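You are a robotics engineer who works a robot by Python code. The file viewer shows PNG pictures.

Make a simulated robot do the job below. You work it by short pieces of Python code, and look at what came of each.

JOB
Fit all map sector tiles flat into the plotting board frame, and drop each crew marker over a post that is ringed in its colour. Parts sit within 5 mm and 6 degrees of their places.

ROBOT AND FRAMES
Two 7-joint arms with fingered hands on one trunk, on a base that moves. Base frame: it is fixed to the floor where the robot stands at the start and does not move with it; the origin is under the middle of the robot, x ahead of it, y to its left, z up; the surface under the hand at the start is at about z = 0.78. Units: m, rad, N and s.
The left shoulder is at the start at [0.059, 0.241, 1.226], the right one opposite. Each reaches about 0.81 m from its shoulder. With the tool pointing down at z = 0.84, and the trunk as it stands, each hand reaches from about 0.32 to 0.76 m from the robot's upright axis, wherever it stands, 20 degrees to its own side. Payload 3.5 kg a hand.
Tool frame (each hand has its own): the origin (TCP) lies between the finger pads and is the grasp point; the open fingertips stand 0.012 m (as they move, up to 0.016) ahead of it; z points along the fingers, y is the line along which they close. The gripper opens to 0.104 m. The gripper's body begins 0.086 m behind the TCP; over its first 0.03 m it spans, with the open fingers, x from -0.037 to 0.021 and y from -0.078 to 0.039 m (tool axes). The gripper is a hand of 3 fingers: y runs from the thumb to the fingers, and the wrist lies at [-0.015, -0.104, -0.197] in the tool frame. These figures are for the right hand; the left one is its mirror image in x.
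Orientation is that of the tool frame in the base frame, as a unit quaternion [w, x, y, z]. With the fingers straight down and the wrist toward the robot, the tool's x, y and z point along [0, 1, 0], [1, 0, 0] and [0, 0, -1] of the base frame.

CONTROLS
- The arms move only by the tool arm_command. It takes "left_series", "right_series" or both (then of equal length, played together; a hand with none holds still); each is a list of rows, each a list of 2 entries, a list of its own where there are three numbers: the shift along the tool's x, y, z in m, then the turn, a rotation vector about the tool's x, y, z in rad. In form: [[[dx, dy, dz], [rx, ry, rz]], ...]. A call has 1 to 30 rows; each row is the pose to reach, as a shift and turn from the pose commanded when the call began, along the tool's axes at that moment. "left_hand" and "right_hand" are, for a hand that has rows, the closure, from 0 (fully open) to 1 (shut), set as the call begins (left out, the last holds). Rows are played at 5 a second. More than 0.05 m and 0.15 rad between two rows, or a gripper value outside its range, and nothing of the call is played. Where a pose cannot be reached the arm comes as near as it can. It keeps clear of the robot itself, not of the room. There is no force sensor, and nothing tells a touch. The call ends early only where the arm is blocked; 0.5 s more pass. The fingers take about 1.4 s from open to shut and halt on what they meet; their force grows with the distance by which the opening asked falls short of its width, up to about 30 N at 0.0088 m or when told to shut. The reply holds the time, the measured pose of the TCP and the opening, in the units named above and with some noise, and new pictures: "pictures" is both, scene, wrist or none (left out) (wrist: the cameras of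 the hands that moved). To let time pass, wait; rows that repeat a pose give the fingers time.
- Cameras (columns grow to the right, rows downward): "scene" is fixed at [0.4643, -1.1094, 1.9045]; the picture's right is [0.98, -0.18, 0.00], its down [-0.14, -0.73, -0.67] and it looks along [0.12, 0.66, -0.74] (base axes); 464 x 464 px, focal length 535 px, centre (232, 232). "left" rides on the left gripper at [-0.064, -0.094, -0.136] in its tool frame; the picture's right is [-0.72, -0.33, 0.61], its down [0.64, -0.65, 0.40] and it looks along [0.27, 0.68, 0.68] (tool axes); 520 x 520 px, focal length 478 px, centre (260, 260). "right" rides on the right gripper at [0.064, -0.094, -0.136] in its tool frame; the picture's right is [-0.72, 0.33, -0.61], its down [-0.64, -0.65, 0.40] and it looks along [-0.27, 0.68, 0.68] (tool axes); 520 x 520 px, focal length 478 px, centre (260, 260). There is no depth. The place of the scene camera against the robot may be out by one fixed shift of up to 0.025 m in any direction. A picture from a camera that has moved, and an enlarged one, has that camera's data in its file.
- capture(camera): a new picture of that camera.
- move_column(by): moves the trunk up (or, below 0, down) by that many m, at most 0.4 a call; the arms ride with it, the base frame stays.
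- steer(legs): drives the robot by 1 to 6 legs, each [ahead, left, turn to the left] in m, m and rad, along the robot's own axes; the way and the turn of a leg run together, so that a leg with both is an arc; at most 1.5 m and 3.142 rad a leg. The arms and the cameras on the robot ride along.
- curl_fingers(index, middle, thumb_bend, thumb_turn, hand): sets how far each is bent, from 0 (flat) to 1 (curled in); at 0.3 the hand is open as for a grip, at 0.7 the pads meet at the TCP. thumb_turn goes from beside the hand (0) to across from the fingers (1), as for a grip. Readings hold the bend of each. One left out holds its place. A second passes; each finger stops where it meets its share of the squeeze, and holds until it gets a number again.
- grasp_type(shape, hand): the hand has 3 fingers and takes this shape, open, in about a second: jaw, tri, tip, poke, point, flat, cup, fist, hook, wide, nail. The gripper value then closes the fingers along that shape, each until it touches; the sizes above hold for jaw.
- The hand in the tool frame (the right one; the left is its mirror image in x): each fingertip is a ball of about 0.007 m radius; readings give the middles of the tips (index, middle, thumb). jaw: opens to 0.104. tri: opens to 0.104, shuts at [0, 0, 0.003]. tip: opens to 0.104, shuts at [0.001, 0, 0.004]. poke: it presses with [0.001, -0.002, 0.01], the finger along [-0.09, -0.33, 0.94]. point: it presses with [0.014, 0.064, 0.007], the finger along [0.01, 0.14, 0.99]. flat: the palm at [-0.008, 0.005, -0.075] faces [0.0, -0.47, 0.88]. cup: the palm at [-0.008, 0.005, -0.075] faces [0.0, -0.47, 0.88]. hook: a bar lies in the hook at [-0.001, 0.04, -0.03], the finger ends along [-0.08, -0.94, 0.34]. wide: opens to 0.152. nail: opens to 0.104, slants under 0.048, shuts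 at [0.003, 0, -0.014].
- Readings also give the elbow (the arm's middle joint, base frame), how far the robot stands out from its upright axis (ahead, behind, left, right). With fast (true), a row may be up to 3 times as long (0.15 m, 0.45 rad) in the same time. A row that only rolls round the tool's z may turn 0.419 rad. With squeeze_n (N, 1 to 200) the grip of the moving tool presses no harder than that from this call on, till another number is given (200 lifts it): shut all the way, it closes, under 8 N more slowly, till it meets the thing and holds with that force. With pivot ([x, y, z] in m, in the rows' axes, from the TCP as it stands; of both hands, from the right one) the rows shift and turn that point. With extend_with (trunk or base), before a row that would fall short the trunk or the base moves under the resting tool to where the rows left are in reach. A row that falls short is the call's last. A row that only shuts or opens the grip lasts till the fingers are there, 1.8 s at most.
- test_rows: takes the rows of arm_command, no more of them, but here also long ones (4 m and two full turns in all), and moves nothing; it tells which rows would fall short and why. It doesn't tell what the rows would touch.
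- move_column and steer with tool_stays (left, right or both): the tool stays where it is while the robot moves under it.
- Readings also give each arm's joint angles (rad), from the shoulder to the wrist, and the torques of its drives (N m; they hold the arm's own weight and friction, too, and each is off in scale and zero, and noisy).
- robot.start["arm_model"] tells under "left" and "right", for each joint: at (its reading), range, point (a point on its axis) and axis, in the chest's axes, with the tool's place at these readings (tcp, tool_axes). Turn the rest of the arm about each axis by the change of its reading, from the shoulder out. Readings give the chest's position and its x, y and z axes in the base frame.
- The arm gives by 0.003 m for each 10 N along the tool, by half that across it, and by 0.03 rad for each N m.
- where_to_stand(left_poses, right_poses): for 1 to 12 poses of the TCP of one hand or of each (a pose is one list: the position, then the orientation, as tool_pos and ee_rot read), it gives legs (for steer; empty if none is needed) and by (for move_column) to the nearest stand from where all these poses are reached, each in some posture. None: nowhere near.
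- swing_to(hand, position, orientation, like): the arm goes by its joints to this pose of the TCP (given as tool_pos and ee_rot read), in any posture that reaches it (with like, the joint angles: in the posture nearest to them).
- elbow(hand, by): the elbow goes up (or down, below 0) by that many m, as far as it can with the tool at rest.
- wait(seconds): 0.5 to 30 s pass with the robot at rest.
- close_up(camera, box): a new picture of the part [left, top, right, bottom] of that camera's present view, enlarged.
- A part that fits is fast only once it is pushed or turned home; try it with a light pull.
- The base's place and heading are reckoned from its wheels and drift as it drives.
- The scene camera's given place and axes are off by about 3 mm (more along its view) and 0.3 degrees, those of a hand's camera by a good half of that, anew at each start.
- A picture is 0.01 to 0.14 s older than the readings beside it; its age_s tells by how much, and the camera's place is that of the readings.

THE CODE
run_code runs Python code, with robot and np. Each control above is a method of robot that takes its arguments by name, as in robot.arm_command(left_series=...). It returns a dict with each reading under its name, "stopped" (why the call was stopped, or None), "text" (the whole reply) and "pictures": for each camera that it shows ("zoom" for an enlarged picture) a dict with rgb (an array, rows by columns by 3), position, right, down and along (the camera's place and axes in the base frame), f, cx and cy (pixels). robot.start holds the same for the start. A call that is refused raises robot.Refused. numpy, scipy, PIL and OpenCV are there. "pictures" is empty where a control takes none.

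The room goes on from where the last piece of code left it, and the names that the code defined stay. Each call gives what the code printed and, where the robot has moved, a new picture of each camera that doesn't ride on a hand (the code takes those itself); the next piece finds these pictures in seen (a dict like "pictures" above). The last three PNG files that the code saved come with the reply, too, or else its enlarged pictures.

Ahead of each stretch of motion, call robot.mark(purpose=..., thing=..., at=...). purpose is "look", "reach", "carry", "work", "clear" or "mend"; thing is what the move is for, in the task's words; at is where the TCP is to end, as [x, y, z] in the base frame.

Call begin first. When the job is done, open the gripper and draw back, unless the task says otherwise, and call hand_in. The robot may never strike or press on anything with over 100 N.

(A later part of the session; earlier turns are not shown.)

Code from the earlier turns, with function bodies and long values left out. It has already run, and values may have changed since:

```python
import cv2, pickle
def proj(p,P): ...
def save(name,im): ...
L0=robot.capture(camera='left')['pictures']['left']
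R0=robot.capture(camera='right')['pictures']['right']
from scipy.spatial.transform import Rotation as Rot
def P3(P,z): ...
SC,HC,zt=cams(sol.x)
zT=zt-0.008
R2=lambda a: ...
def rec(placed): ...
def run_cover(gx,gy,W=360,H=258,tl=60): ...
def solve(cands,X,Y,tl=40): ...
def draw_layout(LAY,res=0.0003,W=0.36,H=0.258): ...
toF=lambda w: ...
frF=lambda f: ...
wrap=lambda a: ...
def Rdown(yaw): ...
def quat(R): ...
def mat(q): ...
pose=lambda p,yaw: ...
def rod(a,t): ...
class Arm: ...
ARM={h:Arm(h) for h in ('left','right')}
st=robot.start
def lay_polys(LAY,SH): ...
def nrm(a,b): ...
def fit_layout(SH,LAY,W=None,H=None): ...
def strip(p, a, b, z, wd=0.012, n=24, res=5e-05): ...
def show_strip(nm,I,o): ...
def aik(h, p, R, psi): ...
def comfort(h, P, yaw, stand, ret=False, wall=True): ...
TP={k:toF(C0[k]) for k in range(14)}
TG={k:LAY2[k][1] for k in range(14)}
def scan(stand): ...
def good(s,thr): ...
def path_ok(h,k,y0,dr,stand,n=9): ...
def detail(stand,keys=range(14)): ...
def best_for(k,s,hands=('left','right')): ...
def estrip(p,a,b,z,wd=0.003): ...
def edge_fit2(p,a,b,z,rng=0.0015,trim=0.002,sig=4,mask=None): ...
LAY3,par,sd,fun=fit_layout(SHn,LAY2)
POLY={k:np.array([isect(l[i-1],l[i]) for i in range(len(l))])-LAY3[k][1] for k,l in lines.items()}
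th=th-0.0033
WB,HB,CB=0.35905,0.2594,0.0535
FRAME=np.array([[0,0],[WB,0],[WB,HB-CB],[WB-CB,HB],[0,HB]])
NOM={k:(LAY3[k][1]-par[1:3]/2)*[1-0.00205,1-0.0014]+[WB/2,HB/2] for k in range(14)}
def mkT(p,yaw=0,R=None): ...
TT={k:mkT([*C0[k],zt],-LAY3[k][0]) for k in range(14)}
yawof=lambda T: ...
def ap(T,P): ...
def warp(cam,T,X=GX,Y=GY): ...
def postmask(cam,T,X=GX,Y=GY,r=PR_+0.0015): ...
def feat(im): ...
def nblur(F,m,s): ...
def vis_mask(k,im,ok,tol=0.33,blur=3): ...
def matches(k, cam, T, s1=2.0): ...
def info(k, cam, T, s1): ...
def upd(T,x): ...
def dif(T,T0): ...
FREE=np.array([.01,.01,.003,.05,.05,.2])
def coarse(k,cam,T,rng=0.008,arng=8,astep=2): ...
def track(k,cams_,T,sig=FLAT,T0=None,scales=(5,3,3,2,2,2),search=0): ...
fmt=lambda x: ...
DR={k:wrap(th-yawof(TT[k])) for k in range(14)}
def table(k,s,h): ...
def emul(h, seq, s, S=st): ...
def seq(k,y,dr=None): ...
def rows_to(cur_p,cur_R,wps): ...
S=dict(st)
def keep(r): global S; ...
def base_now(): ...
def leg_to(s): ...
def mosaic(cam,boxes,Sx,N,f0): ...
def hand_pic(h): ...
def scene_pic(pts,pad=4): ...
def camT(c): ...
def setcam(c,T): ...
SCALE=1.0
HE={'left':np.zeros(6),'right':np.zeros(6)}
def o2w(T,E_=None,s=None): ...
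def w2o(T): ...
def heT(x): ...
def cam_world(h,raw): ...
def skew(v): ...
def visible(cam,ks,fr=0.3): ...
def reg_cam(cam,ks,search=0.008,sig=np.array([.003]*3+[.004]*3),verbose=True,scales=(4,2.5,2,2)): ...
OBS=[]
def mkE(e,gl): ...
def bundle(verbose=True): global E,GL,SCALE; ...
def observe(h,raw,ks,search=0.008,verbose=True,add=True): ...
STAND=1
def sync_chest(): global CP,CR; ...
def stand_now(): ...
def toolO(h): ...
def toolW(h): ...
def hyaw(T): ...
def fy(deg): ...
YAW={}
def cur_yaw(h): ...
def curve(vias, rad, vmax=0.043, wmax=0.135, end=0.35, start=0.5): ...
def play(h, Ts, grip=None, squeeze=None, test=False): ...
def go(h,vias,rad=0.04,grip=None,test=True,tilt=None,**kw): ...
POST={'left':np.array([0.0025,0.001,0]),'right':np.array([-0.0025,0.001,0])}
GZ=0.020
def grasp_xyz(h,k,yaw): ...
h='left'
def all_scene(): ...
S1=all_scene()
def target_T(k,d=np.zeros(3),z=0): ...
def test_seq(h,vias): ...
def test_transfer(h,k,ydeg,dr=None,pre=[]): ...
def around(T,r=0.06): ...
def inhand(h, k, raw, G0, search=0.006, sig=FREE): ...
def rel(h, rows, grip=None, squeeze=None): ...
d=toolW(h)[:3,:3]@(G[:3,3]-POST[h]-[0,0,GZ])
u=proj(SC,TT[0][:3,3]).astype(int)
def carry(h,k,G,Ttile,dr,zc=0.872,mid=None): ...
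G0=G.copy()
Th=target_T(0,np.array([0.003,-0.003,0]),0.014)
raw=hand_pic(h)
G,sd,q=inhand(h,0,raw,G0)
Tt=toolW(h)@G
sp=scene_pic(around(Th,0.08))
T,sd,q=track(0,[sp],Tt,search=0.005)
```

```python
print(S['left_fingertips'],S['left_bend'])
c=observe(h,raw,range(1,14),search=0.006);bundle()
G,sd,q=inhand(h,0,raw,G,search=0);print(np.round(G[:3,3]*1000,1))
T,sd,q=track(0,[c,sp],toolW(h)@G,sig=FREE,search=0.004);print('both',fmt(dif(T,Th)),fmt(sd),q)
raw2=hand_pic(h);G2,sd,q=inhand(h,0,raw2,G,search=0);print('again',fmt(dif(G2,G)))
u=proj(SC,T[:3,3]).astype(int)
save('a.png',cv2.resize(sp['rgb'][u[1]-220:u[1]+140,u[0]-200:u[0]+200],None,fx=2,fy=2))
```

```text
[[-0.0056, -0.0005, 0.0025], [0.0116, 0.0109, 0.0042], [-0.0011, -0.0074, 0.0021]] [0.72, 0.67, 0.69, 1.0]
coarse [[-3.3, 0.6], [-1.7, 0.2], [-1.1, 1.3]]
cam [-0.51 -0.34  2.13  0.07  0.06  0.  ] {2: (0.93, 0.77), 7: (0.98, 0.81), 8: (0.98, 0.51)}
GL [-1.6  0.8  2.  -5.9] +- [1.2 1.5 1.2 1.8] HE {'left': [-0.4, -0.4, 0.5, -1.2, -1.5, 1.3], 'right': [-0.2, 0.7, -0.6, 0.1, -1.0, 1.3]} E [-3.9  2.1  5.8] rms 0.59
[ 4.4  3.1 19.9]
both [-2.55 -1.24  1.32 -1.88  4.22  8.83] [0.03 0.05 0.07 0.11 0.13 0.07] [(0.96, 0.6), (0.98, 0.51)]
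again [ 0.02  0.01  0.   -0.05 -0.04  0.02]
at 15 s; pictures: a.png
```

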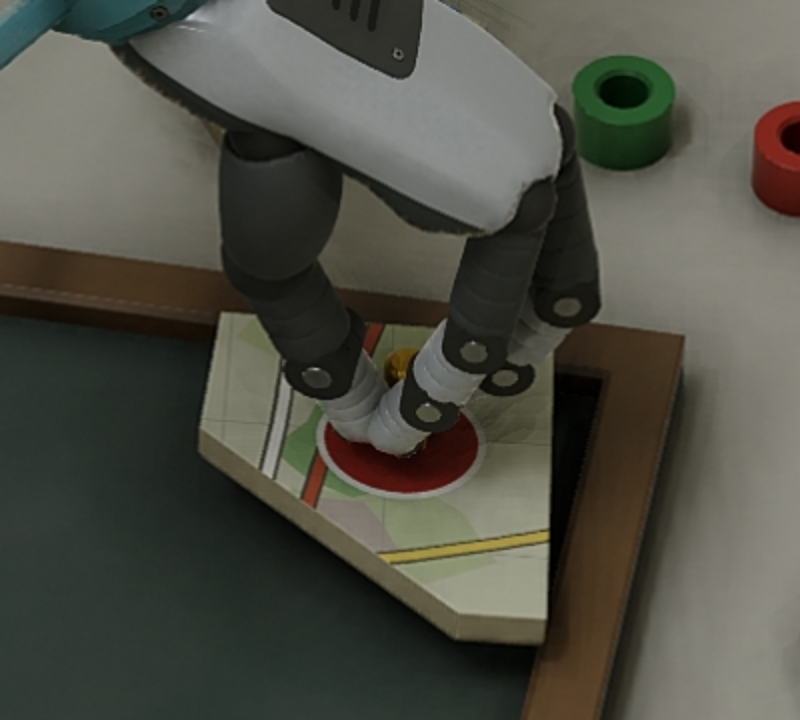

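```python
def tile_rows(h,T,Tds):
    Tt=toolW(h);return [dif(Td@np.linalg.inv(T)@Tt,Tt) for Td in Tds]
def lerpT(A,B,s): return upd(A,dif(B,A)*s)
def fF(T,k):
    d=dif(T,target_T(k));return np.round(np.r_[d[:2]@R2(th)*1000,d[2]*1000,np.degrees(d[3:5]@R2(th)),np.degrees(d[5])],2)
def look(h,k,Tguess,ks,search=0.004,verbose=True):
    global raw,sp,cW
    raw=hand_pic(h);sp=scene_pic(around(Tguess,0.075))
    Tt=toolW(h);G,sd,q=inhand(h,k,raw,np.linalg.inv(Tt)@Tguess,search=search)
    cW=observe(h,raw,ks,search=0.005,verbose=verbose,add=True)
    T1=camT(cW)@np.linalg.inv(camT(cam_world(h,raw)))@Tt@G
    T,sd,q2=track(k,[sp,cW],T1,sig=FREE,search=0.004)
    if verbose: print('in hand',np.round(G[:3,3]*1000,1),q,'| fk',fF(Tt@G,k),'| reg',fF(T1,k),'| both',fF(T,k),q2)
    return T,G,Tt@G
Td=target_T(0,np.array([0.004,-0.004,0]),0.0145);Te=target_T(0,np.array([0.004,-0.004,0]),0.0008)
rows=tile_rows(h,T,[lerpT(T,Td,0.5),Td,lerpT(Td,Te,0.35),lerpT(Td,Te,0.75),Te])
rel(h,rows)
print(S['left_fingertips'])
T,G,Tf=look(h,0,Te,range(1,14));save('a.png',raw['rgb'])
```

```text
t 15.9 asked [ -0.58   0.77 -14.95   1.88  -4.22  -8.83] moved [  0.97   1.67 -13.22   2.02  -4.26  -8.9 ] gap 0.0023 
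[[-0.0062, -0.0008, 0.002], [0.012, 0.0098, 0.0045], [0.0006, -0.0072, 0.0023]]
coarse [[3.3, -0.6], [1.7, -0.2], [1.1, -1.3]]
cam [ 0.74  0.14 -1.08  0.07  0.04 -0.05] {2: (0.89, 0.77), 7: (0.98, 0.75), 8: (0.99, 0.47)}
in hand [ 5.2  2.  18.2] [(0.97, 0.57)] | fk [ 1.66 -3.19  1.94  0.21 -0.23 -0.45] | reg [ 1.2  -2.66  0.82  0.15 -0.18 -0.49] | both [ 1.25 -2.75  0.92 -0.03  0.06 -0.37] [(0.98, 0.46), (0.96, 0.57)]
at 16 s; pictures: scene, a.png
```

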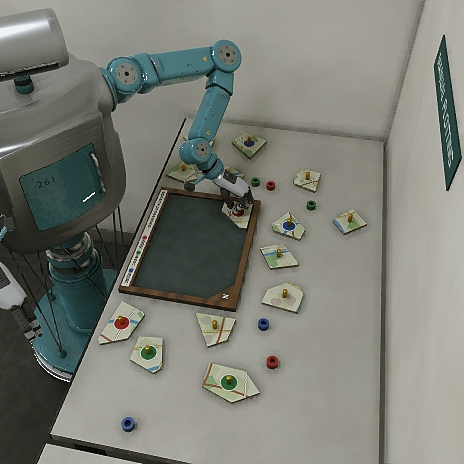

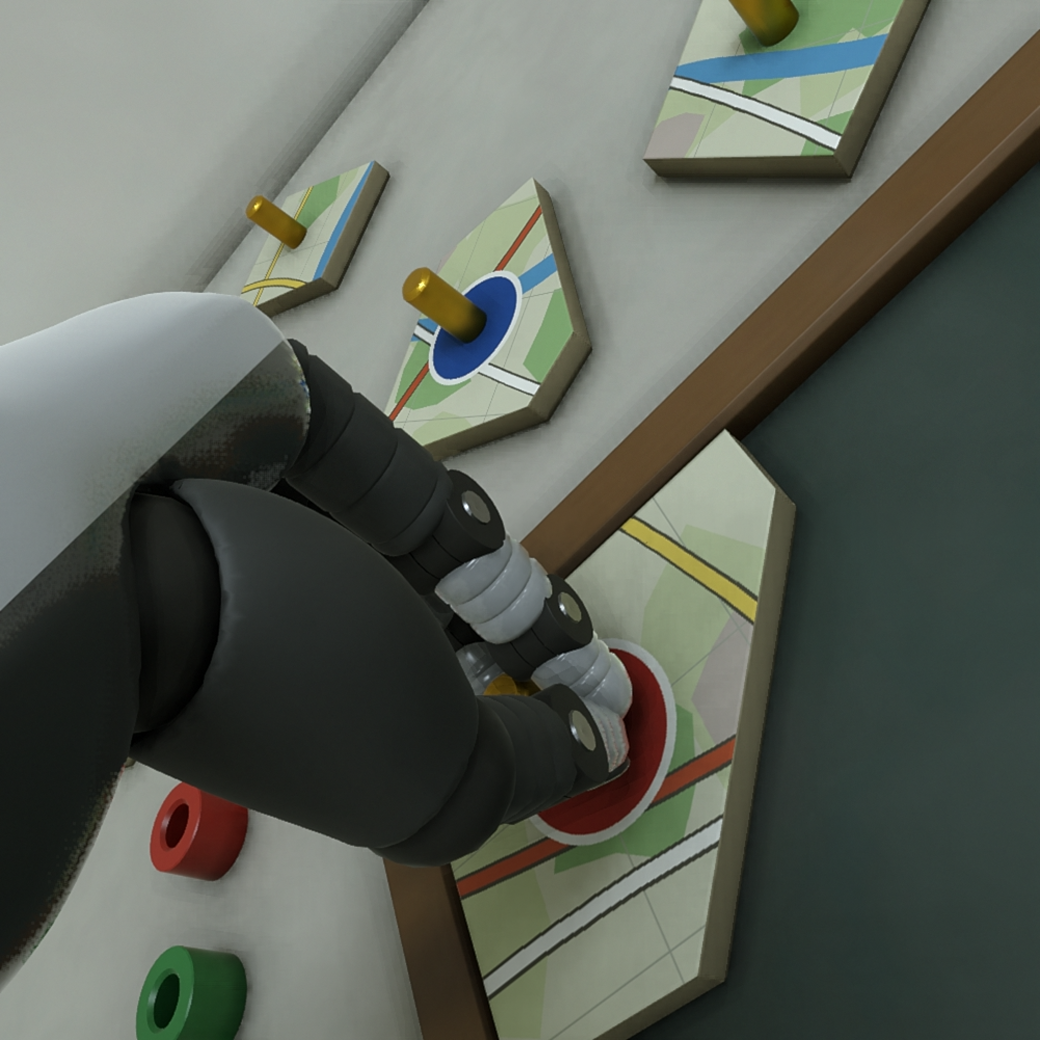

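```python
M0=np.linalg.inv(mkT(st['left_tool_pos'],R=mat(st['left_ee_rot'])))@camT(L0)
M0r=np.linalg.inv(mkT(st['right_tool_pos'],R=mat(st['right_ee_rot'])))@camT(R0)
M1=np.linalg.inv(toolO(h))@camT(raw)
print(np.round(M0[:3,3]*1000,1),np.round(M0r[:3,3]*1000,1),np.round(M1[:3,3]*1000,1),fmt(dif(M1,M0)))
def fkO(h):
    p,R,_,_=ARM[h].fk(S[h+'_joint angles']);Rc=np.array(S['chest axes']).T;U,_,Vt=np.linalg.svd(Rc);Rc=U@Vt
    return mkT(np.array(S['chest position'])+Rc@p[0],R=Rc@R[0])
M2=np.linalg.inv(fkO(h))@camT(raw);print(np.round(M2[:3,3]*1000,1),fmt(dif(fkO(h),toolO(h))))
print(robot.capture(camera='left').keys())
print(S['text'])
```

```text
[ -64.1  -95.2 -136.3] [  64.8  -93.4 -135.4] [ -63.7  -95.7 -136.1] [ 0.44 -0.45  0.24 -0.11 -0.12  0.01]
[ -64.   -95.4 -135.9] [-0.24  0.26 -0.01 -0.1   0.04  0.04]
dict_keys(['stopped', 'text', 'taken', 'pictures'])
time_s: 15.9
left_tool_pos: [0.6993, -0.0329, 0.8138]
left_ee_rot: [0.009, 0.835, 0.548, 0.041]
left_finger_gap: 0.0023
left_shape: jaw
left_bend: [0.72, 0.68, 0.69, 1.0]
left_fingertips: [[-0.0062, -0.0008, 0.002], [0.012, 0.0098, 0.0045], [0.0006, -0.0072, 0.0023]]
left_joint angles: [0.941, 1.475, -1.559, 2.416, 0.206, -1.389, 1.922]
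left_joint torques: [4.21, 4.63, 5.05, 0.49, -0.29, 0.32, 0.01]
left_elbow: [0.7084, 0.2394, 1.1357]
right_tool_pos: [0.1645, -0.4107, 0.9791]
right_ee_rot: [-0.018, 0.965, 0.26, -0.004]
right_finger_gap: 0.1036
right_shape: jaw
right_bend: [0.3, 0.3, 0.3, 0.97]
right_fingertips: [[0.0053, 0.0577, 0.0028], [-0.0105, 0.059, 0.004], [0.0007, -0.0594, 0.0026]]
right_joint angles: [0.637, 0.813, -0.255, 2.51, 0.803, -1.955, 0.838]
right_joint torques: [7.24, 4.43, 3.54, 1.31, -0.48, 0.48, 0.04]
right_elbow: [-0.1083, -0.3329, 0.9979]
left joints allow a turn about the tool's z of: [1.047, -1.222]
trunk travel left (down, up): [-0.273, 0.481]
robot x, y, heading: [0.1856, 0.0708, -1.047]
stands out: [0.481, 0.24, 0.602, 0.528]
chest position: [0.2106, 0.0204, 1.178]
chest axes: [[0.4969, -0.8547, -0.1503], [0.8646, 0.5025, 0.0003], [0.0753, -0.1301, 0.9886]]
at 16 s; pictures: none, as the robot has not moved
```

```python
MS={'left':[M0,M1,M2],'right':[M0r]}
def Mmean(h): return upd(MS[h][0],np.median([dif(M,MS[h][0]) for M in MS[h]],0))
def hand_pic(h):
    q=mosaic(h,[(x,y,x+270,y+270) for x in (0,250) for y in (0,250)],2,520,477.5)
    To=camT(q)@np.linalg.inv(Mmean(h));d=dif(To,toolO(h))
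    if np.linalg.norm(d[:3])>0.0012: print('reading vs camera',fmt(d))
    if not S.get(h+'_fixed')==S['time_s']: MS[h].append(np.linalg.inv(toolO(h))@camT(q))
    S[h+'_tool_pos']=list(To[:3,3]);S[h+'_ee_rot']=quat(To[:3,:3]);S[h+'_fixed']=S['time_s']
    return q
Te=target_T(0,np.array([-0.0006,0.0006,0]),0.0)
rel(h,tile_rows(h,T,[lerpT(T,Te,0.6),Te]))
T,G,Tf=look(h,0,Te,range(1,14))
def board_view(cams_,c,z,polys=[],half=0.07,res=0.0002):
    ims=[]
    for cam in cams_:
        n=int(2*half/res);g=(np.arange(n)+.5)*res-half;X,Y=np.meshgrid(g,-g);T_=mkT([*frF(c),z],th)
        im,_=warp(cam,T_,X,Y);im=np.ascontiguousarray((255*(im/255.)**0.75).astype(np.uint8))
        for P in polys:
            Q=np.stack([(P[:,0]-c[0]+half)/res-.5,(half-(P[:,1]-c[1]))/res-.5],-1)
            for a,b in zip(Q,np.roll(Q,-1,0)):
                for s in np.arange(0,1,8/np.linalg.norm(b-a)):
                    x,y=np.round(a+s*(b-a)).astype(int)
                    if 0<=x<n and 0<=y<n: im[y,x]=(255,0,255)
        ims.append(im)
    return np.hstack(ims)
polyF=lambda k,T:toF(ap(T,P3(POLY[k],0)))
save('a.png',board_view([sp,cW],NOM[0],T[2,3],[FRAME,polyF(0,T)]))
```

```text
t 16.6 asked [ 3.83  0.44 -0.92 -0.07 -0.01  0.37] moved [ 3.98 -0.18  0.39 -0.21 -0.13  0.4 ] gap 0.0025 
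reading vs camera [ 0.34 -0.88 -2.54  0.04  0.21 -0.04]
coarse [[0.5, 0.9], [0.2, -0.7], [0.9, -0.5]]
cam [-0.25  1.55  0.33  0.09  0.02 -0.3 ] {2: (0.9, 0.77), 7: (0.98, 0.75), 8: (0.99, 0.47)}
in hand [ 4.9  1.7 17.5] [(0.97, 0.56)] | fk [ 1.33  0.91  0.49  0.19 -0.27 -0.29] | reg [ 0.37  0.37  0.82  0.14 -0.2  -0.59] | both [ 0.55  0.13  1.11 -0.11  0.15 -0.43] [(0.98, 0.45), (0.96, 0.56)]
at 17 s; pictures: scene, a.png
```

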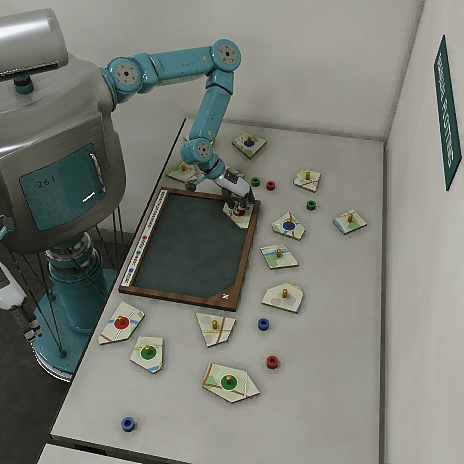

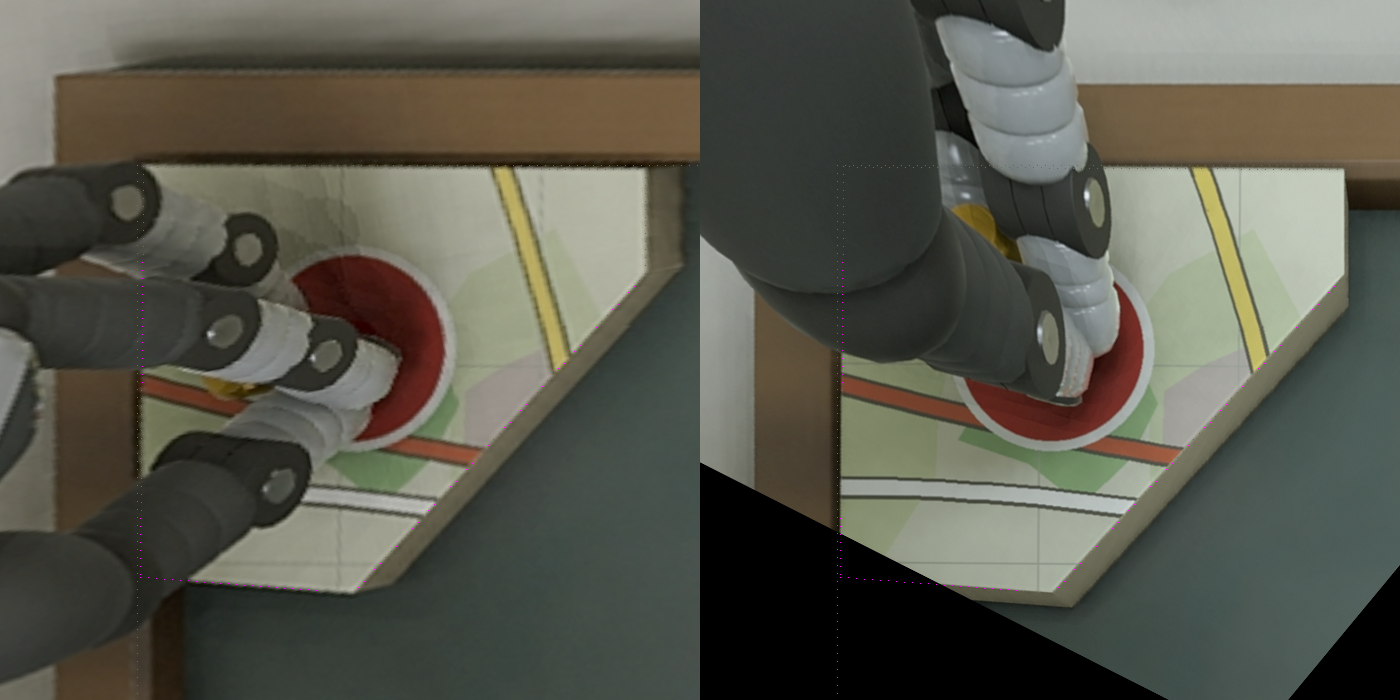

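```python
zq=T[2,3];print('tile top',zq,'cam',toF(cW['position']),cW['position'][2],'zT',zT)
ims=[]
for nm,cam,a,b in [('hand vH',cW,[.135,HB],[.108,HB]),('hand vH tile',cW,[.09,HB],[.068,HB]),('scene vH',sp,[.135,HB],[.108,HB]),('scene vH tile',sp,[.098,HB],[.078,HB]),('hand u0',cW,[0,.215],[0,.20]),('scene u0',sp,[0,.17],[0,.15]),('scene u0 tile',sp,[0,.21],[0,.20])]:
    I,o_=strip(cam,np.array(a),np.array(b),zq);ims.append(show_strip(nm,I,o_))
P=polyF(0,T)
for nm,cam,i in [('hand e1',cW,1),('hand e0',cW,0),('scene e2',sp,2),('scene e1',sp,1)]:
    a,b=P[i],P[(i+1)%5];I,o_=strip(cam,a+(b-a)*.3,a+(b-a)*.7,zq);ims.append(show_strip(nm,I,o_))
    n=nrm(a,b);print(nm,'parallax',((toF(cam['position'])-(a+b)/2)@n)/(cam['position'][2]-zq))
save('a.png',np.vstack(ims))
```

```text
tile top 0.7969118514346962 cam [0.11745017 0.11695206] 0.9395568790907625 zT 0.7808012661906125
hand e1 parallax 0.6535887306713764
hand e0 parallax 0.35925234250467697
scene e2 parallax 0.9138090151960663
scene e1 parallax 0.5632840662578652
at 17 s; pictures: a.png
```

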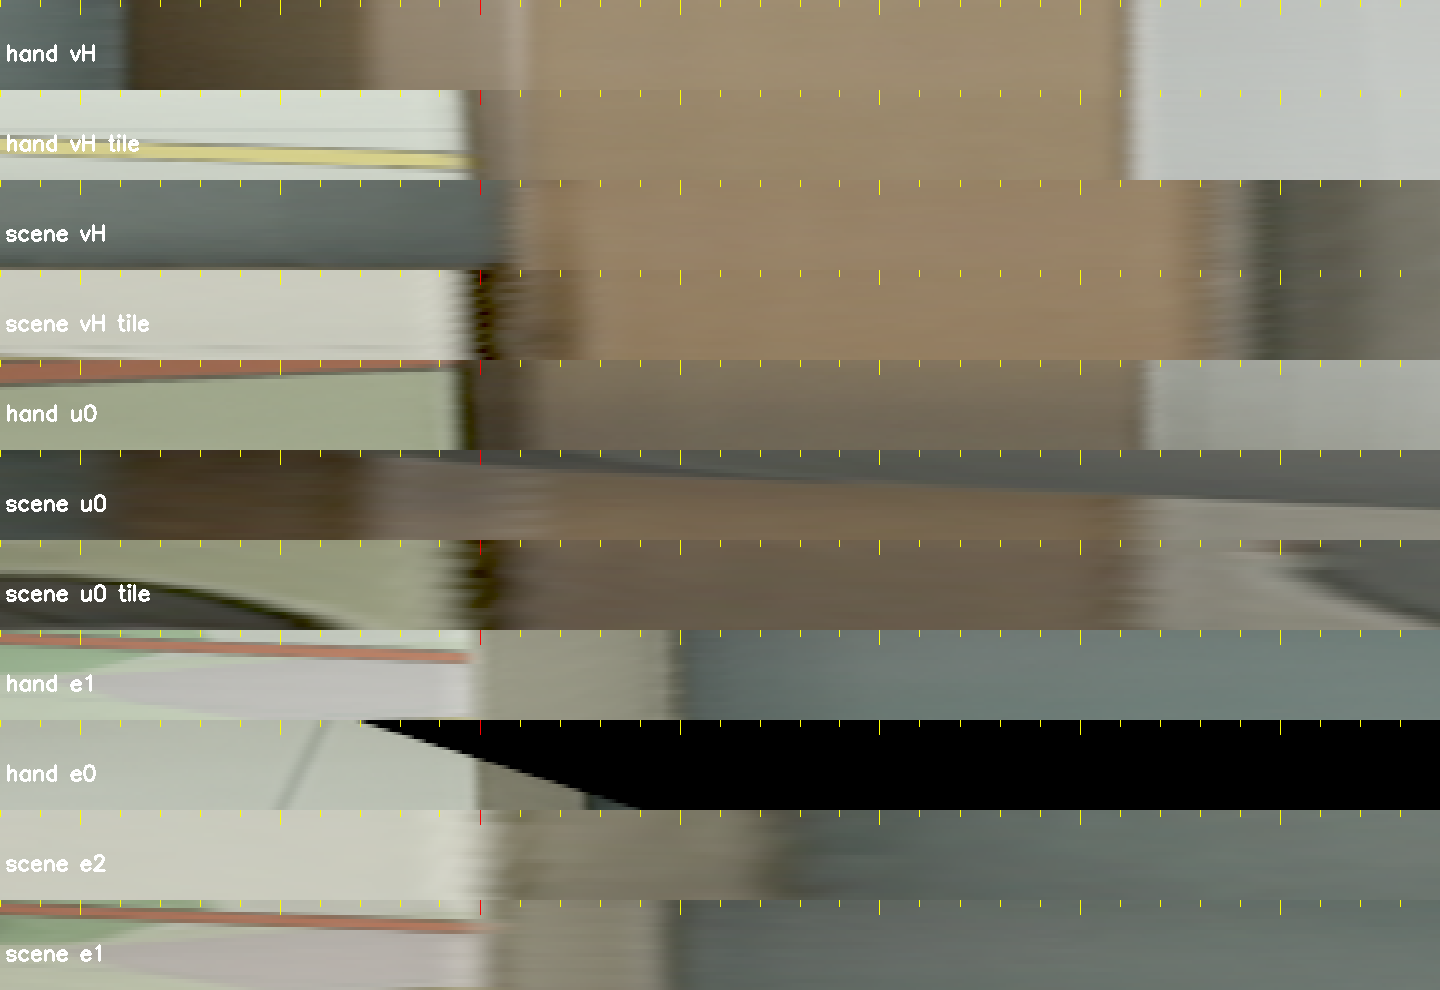

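```python
DZ=0.0065;zF=zT+DZ;HWALL=0.0085;zW=zF+HWALL;CH=0.002
FP=dict(W=WB,H=HB,C=CB,ou0=0.0172,ouW=0.0172,ovH=0.0172,ov0=0.031)
def frame_segs(cam):
    # (a,b,z,side) : brown lies on the left of a->b ; side = 'floor' or 'table'
    W,H,C=FP['W'],FP['H'],FP['C'];F=np.array([[0,0],[W,0],[W,H-C],[W-C,H],[0,H]]);c=toF(cam['position']);hz=cam['position'][2]-zW;out=[]
    for i in range(5):
        a,b=F[i],F[(i+1)%5];n=nrm(a,b);t=(b-a)/np.linalg.norm(b-a);p=((a-c)@n)/hz;a,b=a+0.012*t,b-0.012*t
        if p>0.25: out.append((b,a,zF,'floor',i))
        elif i==2 and p<-0.03: out.append((b,a,zW,'floor',i))
        elif i!=2 and -0.9<p<-0.03: out.append((b,a,zW-CH,'floor',i))
        elif i!=2 and p<-1.1: out.append((b+CH*n,a+CH*n,zW,'floor',i))
    Q=np.array([[-FP['ou0'],-FP['ov0']],[W+FP['ouW'],-FP['ov0']],[W+FP['ouW'],H+FP['ovH']],[-FP['ou0'],H+FP['ovH']]])
    for i in range(4):
        a,b=Q[i],Q[(i+1)%4];n=nrm(a,b);t=(b-a)/np.linalg.norm(b-a);p=((a-c)@n)/hz
        if p>0.03: out.append((a+0.004*t,b-0.004*t,zW,'table',5+i))
        elif p<-0.3: out.append((a+0.015*t,b-0.015*t,zF,'floor',9+i))
    return out
def frame_meas(cam,rng=0.0025):
    res=[];o=np.arange(-rng-0.0016,rng+0.00161,0.0001)
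    for a,b,z,side,idn in frame_segs(cam):
        L=np.linalg.norm(b-a);s=np.arange(0,L,0.0005);s=s[:len(s)//4*4];aw,bw=frF(a),frF(b);n=nrm(aw,bw);t=(bw-aw)/L
        P=P3(aw+s[:,None,None]*t+o[None,:,None]*n,z);dep=(P-cam['position'])@cam['along']
        uv=proj(cam,P).astype(np.float32)-.5;hh=cam['rgb'].shape[0];ok=((uv>3)&(uv<hh-4)).all((1,2))&(dep>0.03).all(1)
        uv[~ok]=0;I=cv2.remap(cam['rgb'],uv[...,0],uv[...,1],cv2.INTER_LINEAR).astype(np.float32);ok&=(I.max(2)>0).all(1)
        I=I.reshape(-1,4,len(o),3).mean(1);ok=ok.reshape(-1,4).all(1);s=s.reshape(-1,4).mean(1)
        for i in np.where(ok)[0]:
            c=I[i];br=(c[:,0]-c[:,2])/(c.sum(1)+15);cs=np.r_[0,np.cumsum(br)];j=np.arange(15,len(o)-15)
            stp=(cs[j]-cs[j-12])/12-(cs[j+12]-cs[j])/12;jj=j[stp.argmax()]
            if stp.max()<0.1: continue
            ci,co=c[jj-15:jj-7].mean(0),c[jj+7:jj+15].mean(0);bi=(ci[0]-ci[2])/(ci.sum()+15);bo=(co[0]-co[2])/(co.sum()+15)
            if bi<0.12 or ci[0]<1.12*ci[1]: continue
            if side=='floor' and not(bo<0.01 and co[1]>1.06*co[0] and co.mean()<100): continue
            if side=='table' and not(abs(bo)<0.05 and co.mean()>85): continue
            f=((c[jj-9:jj+10]-ci)@(co-ci))/((co-ci)@(co-ci));x=np.where((f[:-1]<.5)&(f[1:]>=.5))[0]
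            if not len(x): continue
            x=x[np.abs(x-9).argmin()];d=o[jj-9+x]+0.0001*(0.5-f[x])/(f[x+1]-f[x])
            res.append((idn,np.r_[aw+s[i]*t,z],n,d,s[i]))
    return res
def show_meas(m):
    for idn in sorted(set(x[0] for x in m)):
        d=np.array([x[3] for x in m if x[0]==idn]);s=np.array([x[4] for x in m if x[0]==idn])
        if len(d)>4:
            ok=abs(d-np.median(d))<0.0008;p=np.polyfit(s[ok],d[ok],1);print(' edge',idn,'n',len(d),'med %.2f slope %.2f mrad sd %.2f'%(np.median(d)*1000,p[0]*1000,1000*np.std(d[ok]-np.polyval(p,s[ok]))))
for c_ in (SC,S1): print('scene');show_meas(frame_meas(c_,0.004))
print('hand');show_meas(frame_meas(cW,0.004))
```

```text
scene
 edge 0 n 41 med -0.28 slope 0.62 mrad sd 0.24
 edge 1 n 91 med 0.13 slope 0.70 mrad sd 0.06
 edge 2 n 26 med 0.42 slope -1.46 mrad sd 0.05
 edge 3 n 141 med -0.28 slope 0.04 mrad sd 0.03
 edge 4 n 95 med -0.17 slope 0.65 mrad sd 0.06
 edge 5 n 165 med 0.69 slope 0.24 mrad sd 0.04
 edge 8 n 150 med 0.62 slope -0.05 mrad sd 0.05
 edge 10 n 79 med 0.72 slope 0.44 mrad sd 0.10
scene
 edge 0 n 63 med -0.19 slope -0.83 mrad sd 0.24
 edge 1 n 91 med -0.03 slope 0.04 mrad sd 0.06
 edge 2 n 26 med 0.33 slope -0.95 mrad sd 0.06
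 edge 3 n 141 med -0.36 slope -0.04 mrad sd 0.02
 edge 4 n 44 med -0.15 slope 0.24 mrad sd 0.05
 edge 5 n 172 med 0.68 slope 0.28 mrad sd 0.03
 edge 8 n 121 med 0.52 slope 0.08 mrad sd 0.03
 edge 10 n 64 med 0.77 slope -0.19 mrad sd 0.12
hand
 edge 3 n 33 med 0.01 slope 0.67 mrad sd 0.02
 edge 7 n 69 med 0.37 slope -0.10 mrad sd 0.01
 edge 8 n 14 med 0.50 slope 0.67 mrad sd 0.01
at 17 s; pictures: none, as the robot has not moved
```

```python
O=frF(np.array([-0.00016,-0.00025]));WB,HB,CB=0.35916,0.25997,0.0543
FP.update(W=WB,H=HB,C=CB,ou0=0.0176,ouW=0.0179,ovH=0.0177,ov0=0.03143)
FRAME=np.array([[0,0],[WB,0],[WB,HB-CB],[WB-CB,HB],[0,HB]])
NOM={k:(LAY3[k][1]-par[1:3]/2)*[1-0.002,1-0.001]+[WB/2,HB/2] for k in range(14)}
TG.update(NOM)
PLACED=[]
def frame_info(cam,rng=0.0025):
    m=frame_meas(cam,rng);Hs=np.zeros((6,6));bs=np.zeros(6);q={}
    for idn in set(x[0] for x in m):
        mm=[x for x in m if x[0]==idn]
        if len(mm)<6: continue
        d=np.array([x[3] for x in mm]);s=np.array([x[4] for x in mm]);ok=abs(d-np.median(d))<0.001
        if ok.sum()<6: continue
        p=np.polyfit(s[ok],d[ok],1);e=abs(d-np.polyval(p,s));ok=e<max(0.00015,2.5*np.median(e))
        if ok.sum()<6: continue
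        P=np.array([x[1] for x in mm])[ok];n=np.r_[mm[0][2],0];D=P-cam['position'];a=n-np.outer(D@n/D[:,2],[0,0,1])
        J=np.c_[a,np.cross(D,a)];w=1/(0.00015**2*ok.sum()/2+0.0002**2)
        Hs+=w*J.T@J;bs+=-w*J.T@d[ok];q[idn]=round(float(np.median(d[ok])*1000),2)
    return Hs,bs,q
def tile_limited(k,c,T,s1,cm):
    r=info(k,c,T,s1)
    if r is None or r[2]<(0.55 if s1>3 else 0.8): return None
    Kk=np.linalg.inv(np.eye(6)+r[0]@np.diag(np.array(cm)**2));return Kk@r[0],Kk@r[1],r[2],r[3]
def Acam(T,Tc):
    A=-np.eye(6);A[:3,3:]=skew(T[:3,3]-Tc[:3,3]);return A
def joint(h,k,raw,sp,T,sigT=FREE,scales=(4,2.5,2,2),verbose=True):
    c0=cam_world(h,raw);Tc0=camT(c0);Tc=Tc0.copy();T0=T.copy();sig=np.r_[[.0012]*3,[.003]*3];ks=visible(c0,[j for j in PLACED if j!=k],0.12)
    if ks:
        d=[T_[:3,3]-TT[j][:3,3] for j in ks for T_,sc in [coarse(j,c0,TT[j],0.005,arng=0)] if sc>0.25]
        if d: d=np.median(d,0);Tc[:3,3]-=d;T=T.copy();T[:3,3]-=d
    Ts,sc=coarse(k,sp,T,0.005,arng=0) if sp is not None else (None,0)
    for it,s1 in enumerate(scales):
        c=setcam(raw,Tc);Hh=np.zeros((12,12));b=np.zeros(12);q={}
        Hf,bf,qf=frame_info(c,0.004 if it==0 else 0.0015);Hh[:6,:6]+=Hf;b[:6]+=bf
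        for j in ks:
            r=tile_limited(j,c,TT[j],s1,[1e-4]*3+[1.5e-3]*3)
            if r: A=Acam(TT[j],Tc);Hh[:6,:6]+=A.T@r[0]@A;b[:6]+=A.T@r[1];q[j]=(round(float(r[2]),2),round(float(r[3]),2))
        Hstat=Hh[:6,:6].copy()
        r=tile_limited(k,c,T,s1,[5e-5]*3+[1e-3]*3)
        if r: A=np.c_[Acam(T,Tc),np.eye(6)];Hh+=A.T@r[0]@A;b+=A.T@r[1];q['held']=(round(float(r[2]),2),round(float(r[3]),2))
        if sp is not None:
            Tu=Ts if (it==0 and sc>0.2) else T
            r=tile_limited(k,sp,Tu,s1,[5e-5]*3+[1e-3]*3)
            if r: Hh[6:,6:]+=r[0];b[6:]+=r[1]+r[0]@dif(Tu,T);q['scene']=(round(float(r[2]),2),round(float(r[3]),2))
        pr=np.r_[sig,sigT];Hh+=np.diag(1/pr**2);b-=np.r_[dif(Tc,Tc0),dif(T,T0)]/pr**2
        x=np.linalg.solve(Hh,b);Tc=upd(Tc,x[:6]);T=upd(T,x[6:])
    sd=np.sqrt(np.diag(np.linalg.inv(Hh)))
    if verbose: print(' cam',fmt(dif(Tc,Tc0)),q,qf,'sd',fmt(sd[6:]))
    return T,setcam(raw,Tc),Hstat
def clear(k,P,others=None):
    # least clearance (mm) of polygon P to each wall and placed tile
    out={}
    for w in range(5):
        a,b=FRAME[w],FRAME[(w+1)%5];d=-((P-a)@nrm(a,b)).max()
        if d<0.012: out['w%d'%w]=d*1000
    for j in (PLACED if others is None else others):
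        if j==k: continue
        Q=polyF(j,TT[j]) if others is None else others[j]
        d=max(max(((B-A[i])@nrm(A[i],A[(i+1)%len(A)])).min() for i in range(len(A))) for A,B in ((P,Q),(Q,P)))
        if d<0.012: out[j]=d*1000
    return out
rc=lambda d:{k:round(float(v),2) for k,v in d.items()}
def look(h,k,Tguess,search=0.005,fresh=True):
    global raw,sp,cW,G
    if fresh: raw=hand_pic(h);sp=scene_pic(around(Tguess,0.075))
    Tt=toolW(h);G,sd,q=inhand(h,k,raw,np.linalg.inv(Tt)@Tguess,search=search)
    T,cW,Hs=joint(h,k,raw,sp,Tt@G)
    if fresh and np.trace(Hs)>0: OBS.append(dict(h=h,s=STAND,raw=camT(raw),T=camT(cW),H=Hs))
    print(' in hand',np.round(G[:3,3]*1000,1),'tips',np.round(np.array(S[h+'_fingertips'])[:,:2]*1000,1).tolist(),'\n tile',fF(T,k),'clear',rc(clear(k,polyF(k,T))))
    return T
T=look(h,0,T,fresh=False)
```

```text
cam [-0.6   0.54  0.63  0.19 -0.02 -0.14] {'held': (0.97, 0.56), 'scene': (0.98, 0.45)} {8: -0.0, 3: -0.04, 7: -0.03} sd [0.08 0.2  0.22 0.14 0.18 0.1 ]
 in hand [ 4.9  1.7 17.5] tips [[-6.1, -2.2], [10.7, 10.1], [0.5, -8.6]] 
 tile [ 1.01  0.07  1.84 -0.02 -0.03 -0.41] clear {'w3': 0.61, 'w4': 1.1}
at 17 s; pictures: none, as the robot has not moved
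```

```python
from scipy.optimize import linprog, minimize
def polyD(k,d): return POLY[k]@R2(d[2]).T+NOM[k]+d[:2]
def packed(k,c0=0.2,others=None,dirn=(-1,1),lim=0.003):
    # offset from the nominal place that packs the tile toward dirn, keeping c0 mm to all it lies beside
    keys=list(clear(k,polyD(k,np.zeros(3)),others))
    cons=lambda x:np.array([clear(k,polyD(k,np.r_[x/1000,0]),others).get(j,12) for j in keys])-c0
    r=minimize(lambda x:-(x@np.array(dirn))+0.05*x@x,np.zeros(2),constraints={'type':'ineq','fun':cons},bounds=[(-lim*1000,lim*1000)]*2,method='SLSQP',options={'eps':1e-3})
    return np.r_[r.x/1000,0]
def entry(k,d,cap=2.5):
    # offset near d with the most clearance, up to cap mm
    keys=list(clear(k,polyD(k,d)))
    cons=lambda x:np.array([clear(k,polyD(k,np.r_[x[:2]/1000,d[2]])).get(j,12) for j in keys])-x[2]
    r=minimize(lambda x:-x[2]+0.012*((x[:2]-d[:2]*1000)**2).sum(),np.r_[d[:2]*1000,0],constraints={'type':'ineq','fun':cons},bounds=[(-9,9)]*2+[(-5,cap)],method='SLSQP',options={'eps':1e-3})
    return np.r_[r.x[:2]/1000,d[2]],r.x[2]
# dry run of the whole packing
ORDER=[0,9,2,1,5,4,12,7,10,11,8,6,13,3];oth={}
for k in ORDER:
    d=packed(k,0.3,oth);print(k,np.round(d[:2]*1000,1),rc(clear(k,polyD(k,d),oth)));oth[k]=polyD(k,d)
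d=packed(0,0.15);Te=target_T(0,d,-0.0002)
rel(h,tile_rows(h,T,[lerpT(T,Te,0.7),Te]))
T=look(h,0,Te)
```

```text
0 [-0.1  0.5] {'w3': 0.3, 'w4': 0.3}
9 [-0.2  1.3] {'w4': 0.3, 0: 0.3}
2 [-0.2  2.2] {'w0': 3.05, 'w4': 0.3, 9: 0.3}
1 [-0.5  1.4] {0: 0.3, 9: 1.02}
5 [-0.8  0.5] {'w3': 0.3, 0: 0.33, 1: 0.3}
4 [-0.9  2.2] {9: 0.3, 1: 0.3}
12 [-1.   1.8] {'w0': 2.61, 9: 0.3, 2: 0.3, 4: 1.55}
7 [-1.3  1.3] {1: 0.35, 5: 0.3, 4: 0.3}
10 [-1.8  2.2] {'w0': 2.82, 4: 0.7, 12: 0.3, 7: 0.3}
11 [-1.6  0.4] {'w2': 1.98, 'w3': 0.3, 5: 0.3, 7: 3.61}
8 [0.8 0.6] {5: 0.3, 7: 3.25, 11: 0.3}
6 [-2.4  1.5] {'w0': 2.24, 4: 1.29, 7: 0.3, 10: 0.3, 8: 0.97}
13 [ 0.2 -3. ] {'w1': 0.3, 'w2': 3.16, 11: 4.95, 8: 0.79, 6: -0.36}
3 [-3.  -0.3] {'w0': 0.3, 'w1': 3.47, 8: 5.79, 6: 1.2, 13: -0.98}
t 17.1 asked [ 1.    0.95 -2.04  0.02 -0.03  0.41] moved [-0.05  1.07  2.03 -0.11 -0.12  0.13] gap 0.0022 
reading vs camera [-0.36  0.05 -1.67  0.11 -0.12  0.03]
 cam [ 0.86  0.09  0.11  0.04  0.01 -0.03] {'held': (0.97, 0.57), 'scene': (0.98, 0.44)} {8: 0.01, 3: -0.02, 7: -0.01} sd [0.08 0.2  0.21 0.14 0.18 0.1 ]
 in hand [ 4.2  1.3 17.3] tips [[-6.1, -2.2], [10.7, 9.6], [-1.1, -8.7]] 
 tile [ 0.83  0.27  1.72  0.04 -0.   -0.48] clear {'w3': 0.36, 'w4': 0.86}
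at 17 s; pictures: scene, 199_zoom.png, 200_zoom.png, 202_zoom.png
```

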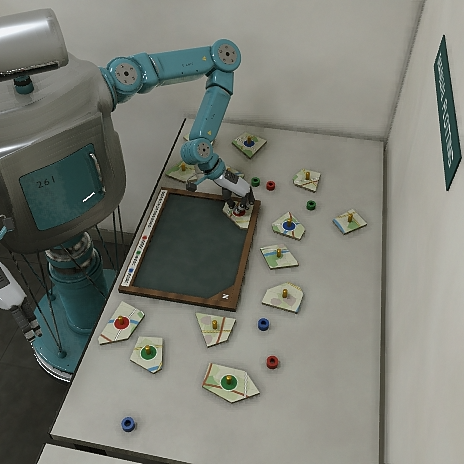

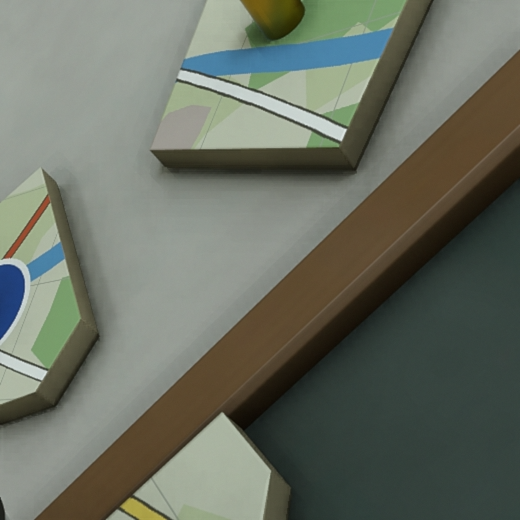

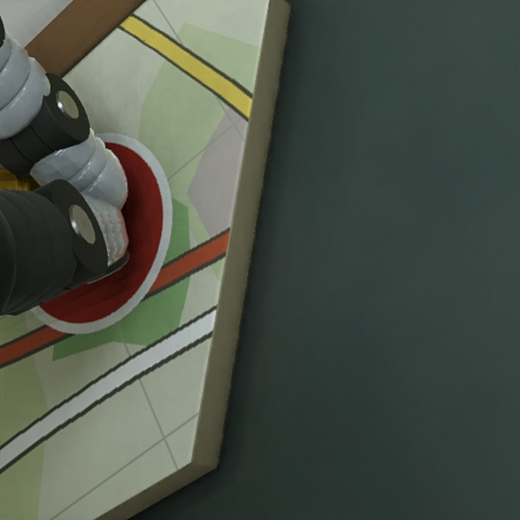

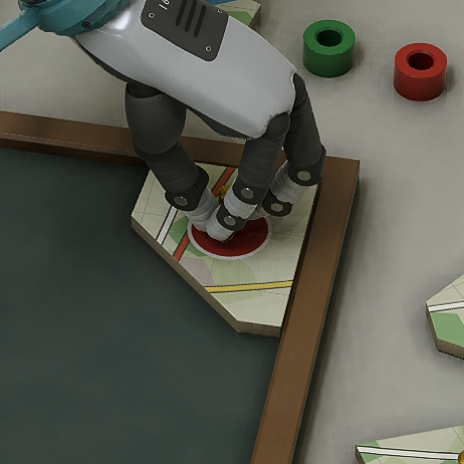

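```python
tq=np.array(S['left_joint torques']);print(tq,S['left_joint angles'])
def jac(h):
    p,R,ps,ax=ARM[h].fk(S[h+'_joint angles']);Rc=np.array(S['chest axes']).T
    return np.concatenate([np.cross(ax[0],p[0]-ps[0])@Rc.T,ax[0]@Rc.T],1)
J=jac('left');dt=tq-np.array([4.21,4.63,5.05,0.49,-0.29,0.32,0.01])
print('Jz',np.round(J[:,2],2),'force on hand',np.round(-np.linalg.lstsq(J[:,:3],dt,rcond=None)[0],1))
z1=robot.close_up(camera='left',box=[350,200,437,287])['pictures']['zoom'];z2=robot.close_up(camera='left',box=[345,25,432,112])['pictures']['zoom']
save('a.png',np.hstack([(255*(z['rgb']/255.)**0.6).astype(np.uint8) for z in (z1,z2)]))
```

```text
[ 3.2   5.12  4.36 -1.1  -0.2  -0.13 -0.12] [0.941, 1.478, -1.553, 2.402, 0.209, -1.375, 1.923]
Jz [ 0.28  0.11  0.26  0.1  -0.11 -0.04  0.01] force on hand [-2.9 -0.4  4.6]
at 17 s; pictures: a.png
```

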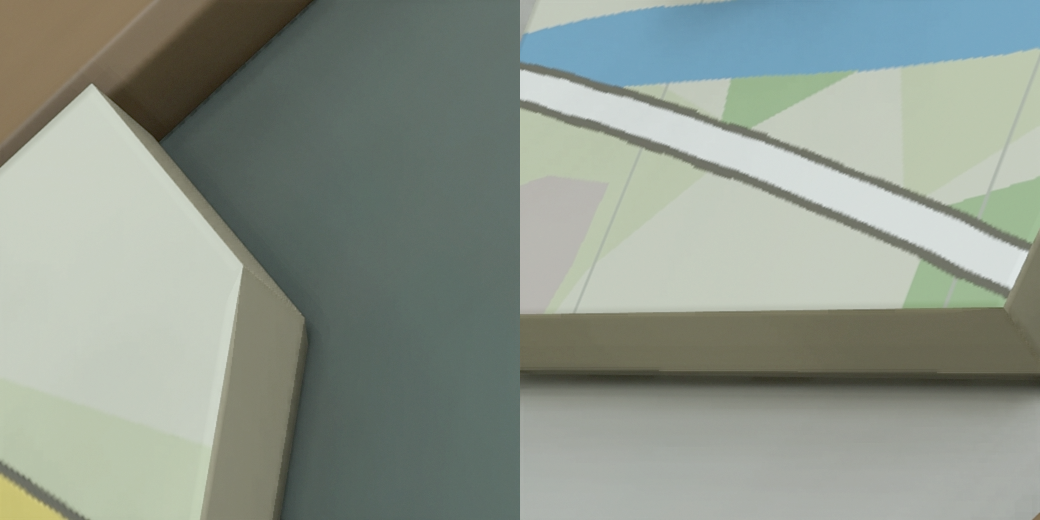

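```python
DZ=0.0082
_close=robot.close_up
rel(h,[[0,0,0.0022,0,0,0]]*1)
T=look(h,0,T);print(S['left_joint torques'])
save('a.png',board_view([sp,cW],NOM[0],T[2,3],[],half=0.06,res=0.0003))
```

```text
t 17.7 asked [0.  0.  2.2 0.  0.  0. ] moved [ 0.36  0.16  2.06  0.06  0.09 -0.12] gap 0.0024 
reading vs camera [ 1.08  0.82 -1.72 -0.02  0.16 -0.08]
 cam [-0.37 -0.89 -0.28 -0.    0.03  0.01] {'held': (0.96, 0.56), 'scene': (0.98, 0.44)} {8: -0.01, 3: -0.01, 7: -0.01} sd [0.08 0.2  0.22 0.14 0.18 0.1 ]
 in hand [ 4.3  1.2 17. ] tips [[-6.1, -2.2], [10.7, 9.6], [-1.5, -8.6]] 
 tile [ 0.81  0.3   0.13  0.05  0.08 -0.52] clear {'w3': 0.31, 'w4': 0.81}
[4.83, 6.78, 5.32, -1.14, -0.5, -0.42, -0.11]
at 18 s; pictures: scene, a.png
```

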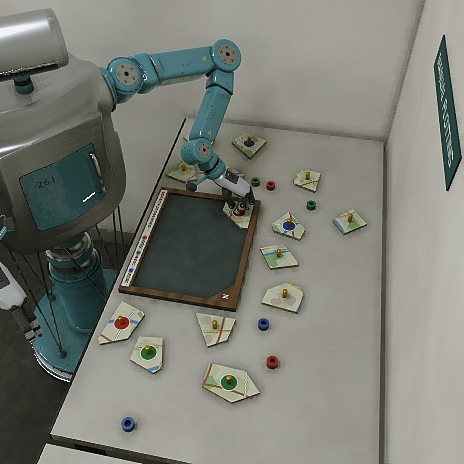

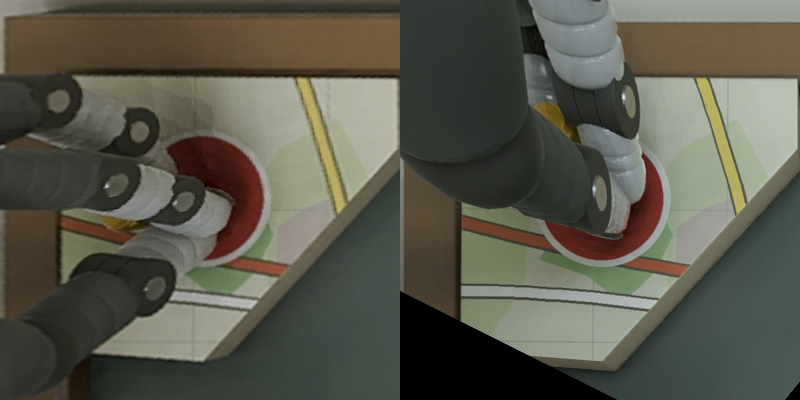

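```python
for M in MS['left']: print(fmt(dif(M,MS['left'][0])))
for o_ in OBS[-7:]: print(np.round(o_['raw'][:3,3]*1000,1),np.round(o_['T'][:3,3]*1000,1))
print(S['text'][:330]);print(fkO(h)[:3,3],S['chest position'])
```

```text
[0. 0. 0. 0. 0. 0.]
[ 0.44 -0.45  0.24 -0.11 -0.12  0.01]
[ 0.12 -0.19  0.36 -0.12 -0.01  0.05]
[-0.5   0.76  2.38  0.1  -0.06  0.05]
[-0.51 -0.69  2.23 -0.13  0.11  0.01]
[ 1.42  0.6   1.87  0.02 -0.1   0.09]
[897.7 162.1 998.1] [891.5 165.4 998.2]
[854.5 195.6 943.8] [848.2 198.  944.2]
[590.1 -72.9 962. ] [586.5 -70.8 964.8]
[575.9 -57.2 939.9] [573.5 -55.3 940. ]
[580.7 -59.1 938. ] [577.3 -55.7 939.6]
[579.9 -58.4 937.8] [577.6 -56.5 939.1]
[581.7 -57.1 938.6] [578.1 -56.1 939.5]
time_s: 17.7
left_tool_pos: [0.7036, -0.0327, 0.8141]
left_ee_rot: [0.01, 0.833, 0.551, 0.041]
left_finger_gap: 0.0024
left_shape: jaw
left_bend: [0.72, 0.68, 0.69, 1.0]
left_fingertips: [[-0.0061, -0.0022, 0.0015], [0.0107, 0.0096, 0.0035], [-0.0015, -0.0086, 0.0023]]
left_joint angles: [0.941, 1.482, -1.552, 2.403, 0.213, -1.3
[ 0.70468354 -0.0326827   0.81352258] [0.2107, 0.02, 1.1778]
at 18 s; pictures: none, as the robot has not moved
```

```python
MFIX={'left':upd(MS['left'][0],np.mean([dif(M,MS['left'][0]) for M in MS['left']],0)*0.6)}
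MFIX['right']=np.diag([-1,1,1,1.])@MFIX['left']@np.diag([-1,1,1,1.]);print(fmt(dif(MFIX['right'],M0r)))
def hand_pic(h):
    q=mosaic(h,[(x,y,x+270,y+270) for x in (0,250) for y in (0,250)],2,520,477.5)
    if S.get(h+'_fixed')!=S['time_s']:
        To=camT(q)@np.linalg.inv(MFIX[h]);Tr=toolO(h);d=dif(To,Tr);d2=dif(fkO(h),Tr)
        if np.linalg.norm(d[:3])>0.003: print('reading vs camera',fmt(d))
        To=upd(Tr,0.3*d+0.3*d2);S[h+'_tool_pos']=list(To[:3,3]);S[h+'_ee_rot']=quat(To[:3,:3]);S[h+'_fixed']=S['time_s']
    return setcam(q,toolO(h)@MFIX[h])
def go(h,vias,rad=0.04,grip=None,test=True,tilt=None,hold=0,squeeze=None,**kw):
    T=toolW(h);y0=cur_yaw(h);C=curve([np.r_[T[:3,3],y0]]+[np.array(v,float) for v in vias],rad,**kw)
    t0=Rot.from_matrix(Rdown(y0).T@T[:3,:3]).as_rotvec();t1=np.zeros(3) if tilt is None else tilt;n=len(C)
    f=lambda i:np.clip((i-(1 if n>6 else -1))/max(n-(4 if n>6 else 0),1),0,1)
    Ts=[T]*hold+[mkT(c[:3],R=Rdown(c[3])@Rot.from_rotvec(t0+(t1-t0)*f(i)).as_matrix()) for i,c in enumerate(C)]
    r=play(h,Ts,grip,squeeze,test=test);YAW[h]=C[-1,3];return r
NAME={0:'map sector tile with red ring (far left corner)',9:'map sector tile with mauve patches (left edge)',2:'map sector tile with river bank (near left corner)',1:'map sector tile with three roads',5:'map sector tile with one red road (far edge)',4:'map sector tile with river and woods',12:'map sector tile with green ring (near edge)',7:'map sector tile with blue ring (middle)',10:'map sector tile with road crossing (near edge)',11:'map sector tile with green ring (far edge)',8:'map sector tile with river and white road',6:'map sector tile with yellow road and wood (near edge)',13:'map sector tile with red ring (right edge)',3:'map sector tile with blue ring (near right corner)'}
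fl=lambda v:[float(x) for x in v]
ZC=0.872;OPEN=0.62
def release(h,k,up=0.022):
    p=toolW(h)[:3,3];robot.mark(purpose='clear',thing=NAME[k],at=fl(p+[0,0,up]))
    rel(h,[np.zeros(6),np.zeros(6),[0,0,up*0.35,0,0,0],[0,0,up,0,0,0]],grip=OPEN)
def reach(h,k,ydeg,hold=0,grip=None,mid=None,zc=ZC):
    y=fy(ydeg);g=grasp_xyz(h,k,y);p=toolW(h)[:3,3];y0=cur_yaw(h)
    robot.mark(purpose='reach',thing=NAME[k],at=fl(g))
    v=([[*p[:2],zc,y0]] if p[2]<zc-0.01 else [])+([] if mid is None else [[*frF(mid[:2]),mid[2],y0+(y-y0)*mid[3]]])+[[*g[:2],zc,y],[*g[:2],g[2]+0.032,y]]
    go(h,v,rad=[0.03]*(len(v)-1) if mid is None else [0.03]*(len(v)-3)+[0.2,0.03],hold=hold,grip=grip)
def settle(k,verbose=True):
    sp_=scene_pic(around(TT[k],0.065));T0=TT[k];T,sd,q=track(k,[sp_],T0,search=0.005)
    if q[0] is None or q[0][0]<0.85 or q[0][1]<0.15: print('tile',k,'not seen well',q);return False
    TT[k]=T
    if k in PLACED: print('placed',k,fF(T,k),'shift',fmt(dif(T,T0))[[0,1,5]],q,'clear',rc(clear(k,polyF(k,T))))
    else: print('loose',k,'shift',fmt(dif(T,T0))[[0,1,5]],q);TP[k]=toF(T[:3,3]);DR[k]=wrap(th-yawof(T))
    return True
def put(k,T):
    TT[k]=mkT([*T[:2,3],zt+DZ],yawof(T))
    if k not in PLACED: PLACED.append(k)
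def pregrasp(h,k):
    global raw
    settle(k);raw=hand_pic(h);c=observe(h,raw,[j for j in range(14) if j not in PLACED],search=0.006,verbose=False)
    print(' cam',fmt(dif(camT(c),camT(cam_world(h,raw)))));bundle(False)
    Tt=camT(c)@np.linalg.inv(heT(HE[h]))@np.linalg.inv(MFIX[h]);G=np.linalg.inv(Tt)@TT[k];print(' post in tool',np.round(G[:3,3]*1000,1));return Tt,G
put(0,T)
print(test_transfer('left',9,0,pre=[[*toolW(h)[:2,3],0.87,cur_yaw(h)]]))
robot.mark(purpose='clear',thing=NAME[0],at=fl(toolW(h)[:3,3]+[0,0,0.03]))
release(h,0);reach(h,9,0)
settle(0);Tt,G=pregrasp(h,9);save('a.png',raw['native'])
```

```text
[-0.76 -1.81 -0.19 -0.04  0.04  0.14]
every row is in reach
t 19.9 asked [ 0.  0. 22.  0.  0.  0.] moved [ 1.82  1.22 22.09  0.02 -0.16  0.08] gap 0.0418 
t 22.5 rows 11 err [-1.15 -0.84  0.9   0.    0.11  0.18] gap 0.0418 q [1.346, 0.597, -1.401, 1.269, 0.644, -1.312, 1.45] elbow [0.042 0.192 1.084]
tile 0 not seen well [(0.0, 0.32)]
loose 9 shift [ 0.03 -0.05 -0.  ] [(0.93, 0.88)]
 cam [ 1.42  0.12 -0.71  0.08 -0.   -0.03]
 post in tool [ 3.3 -0.5 51.3]
at 23 s; pictures: scene, a.png
```

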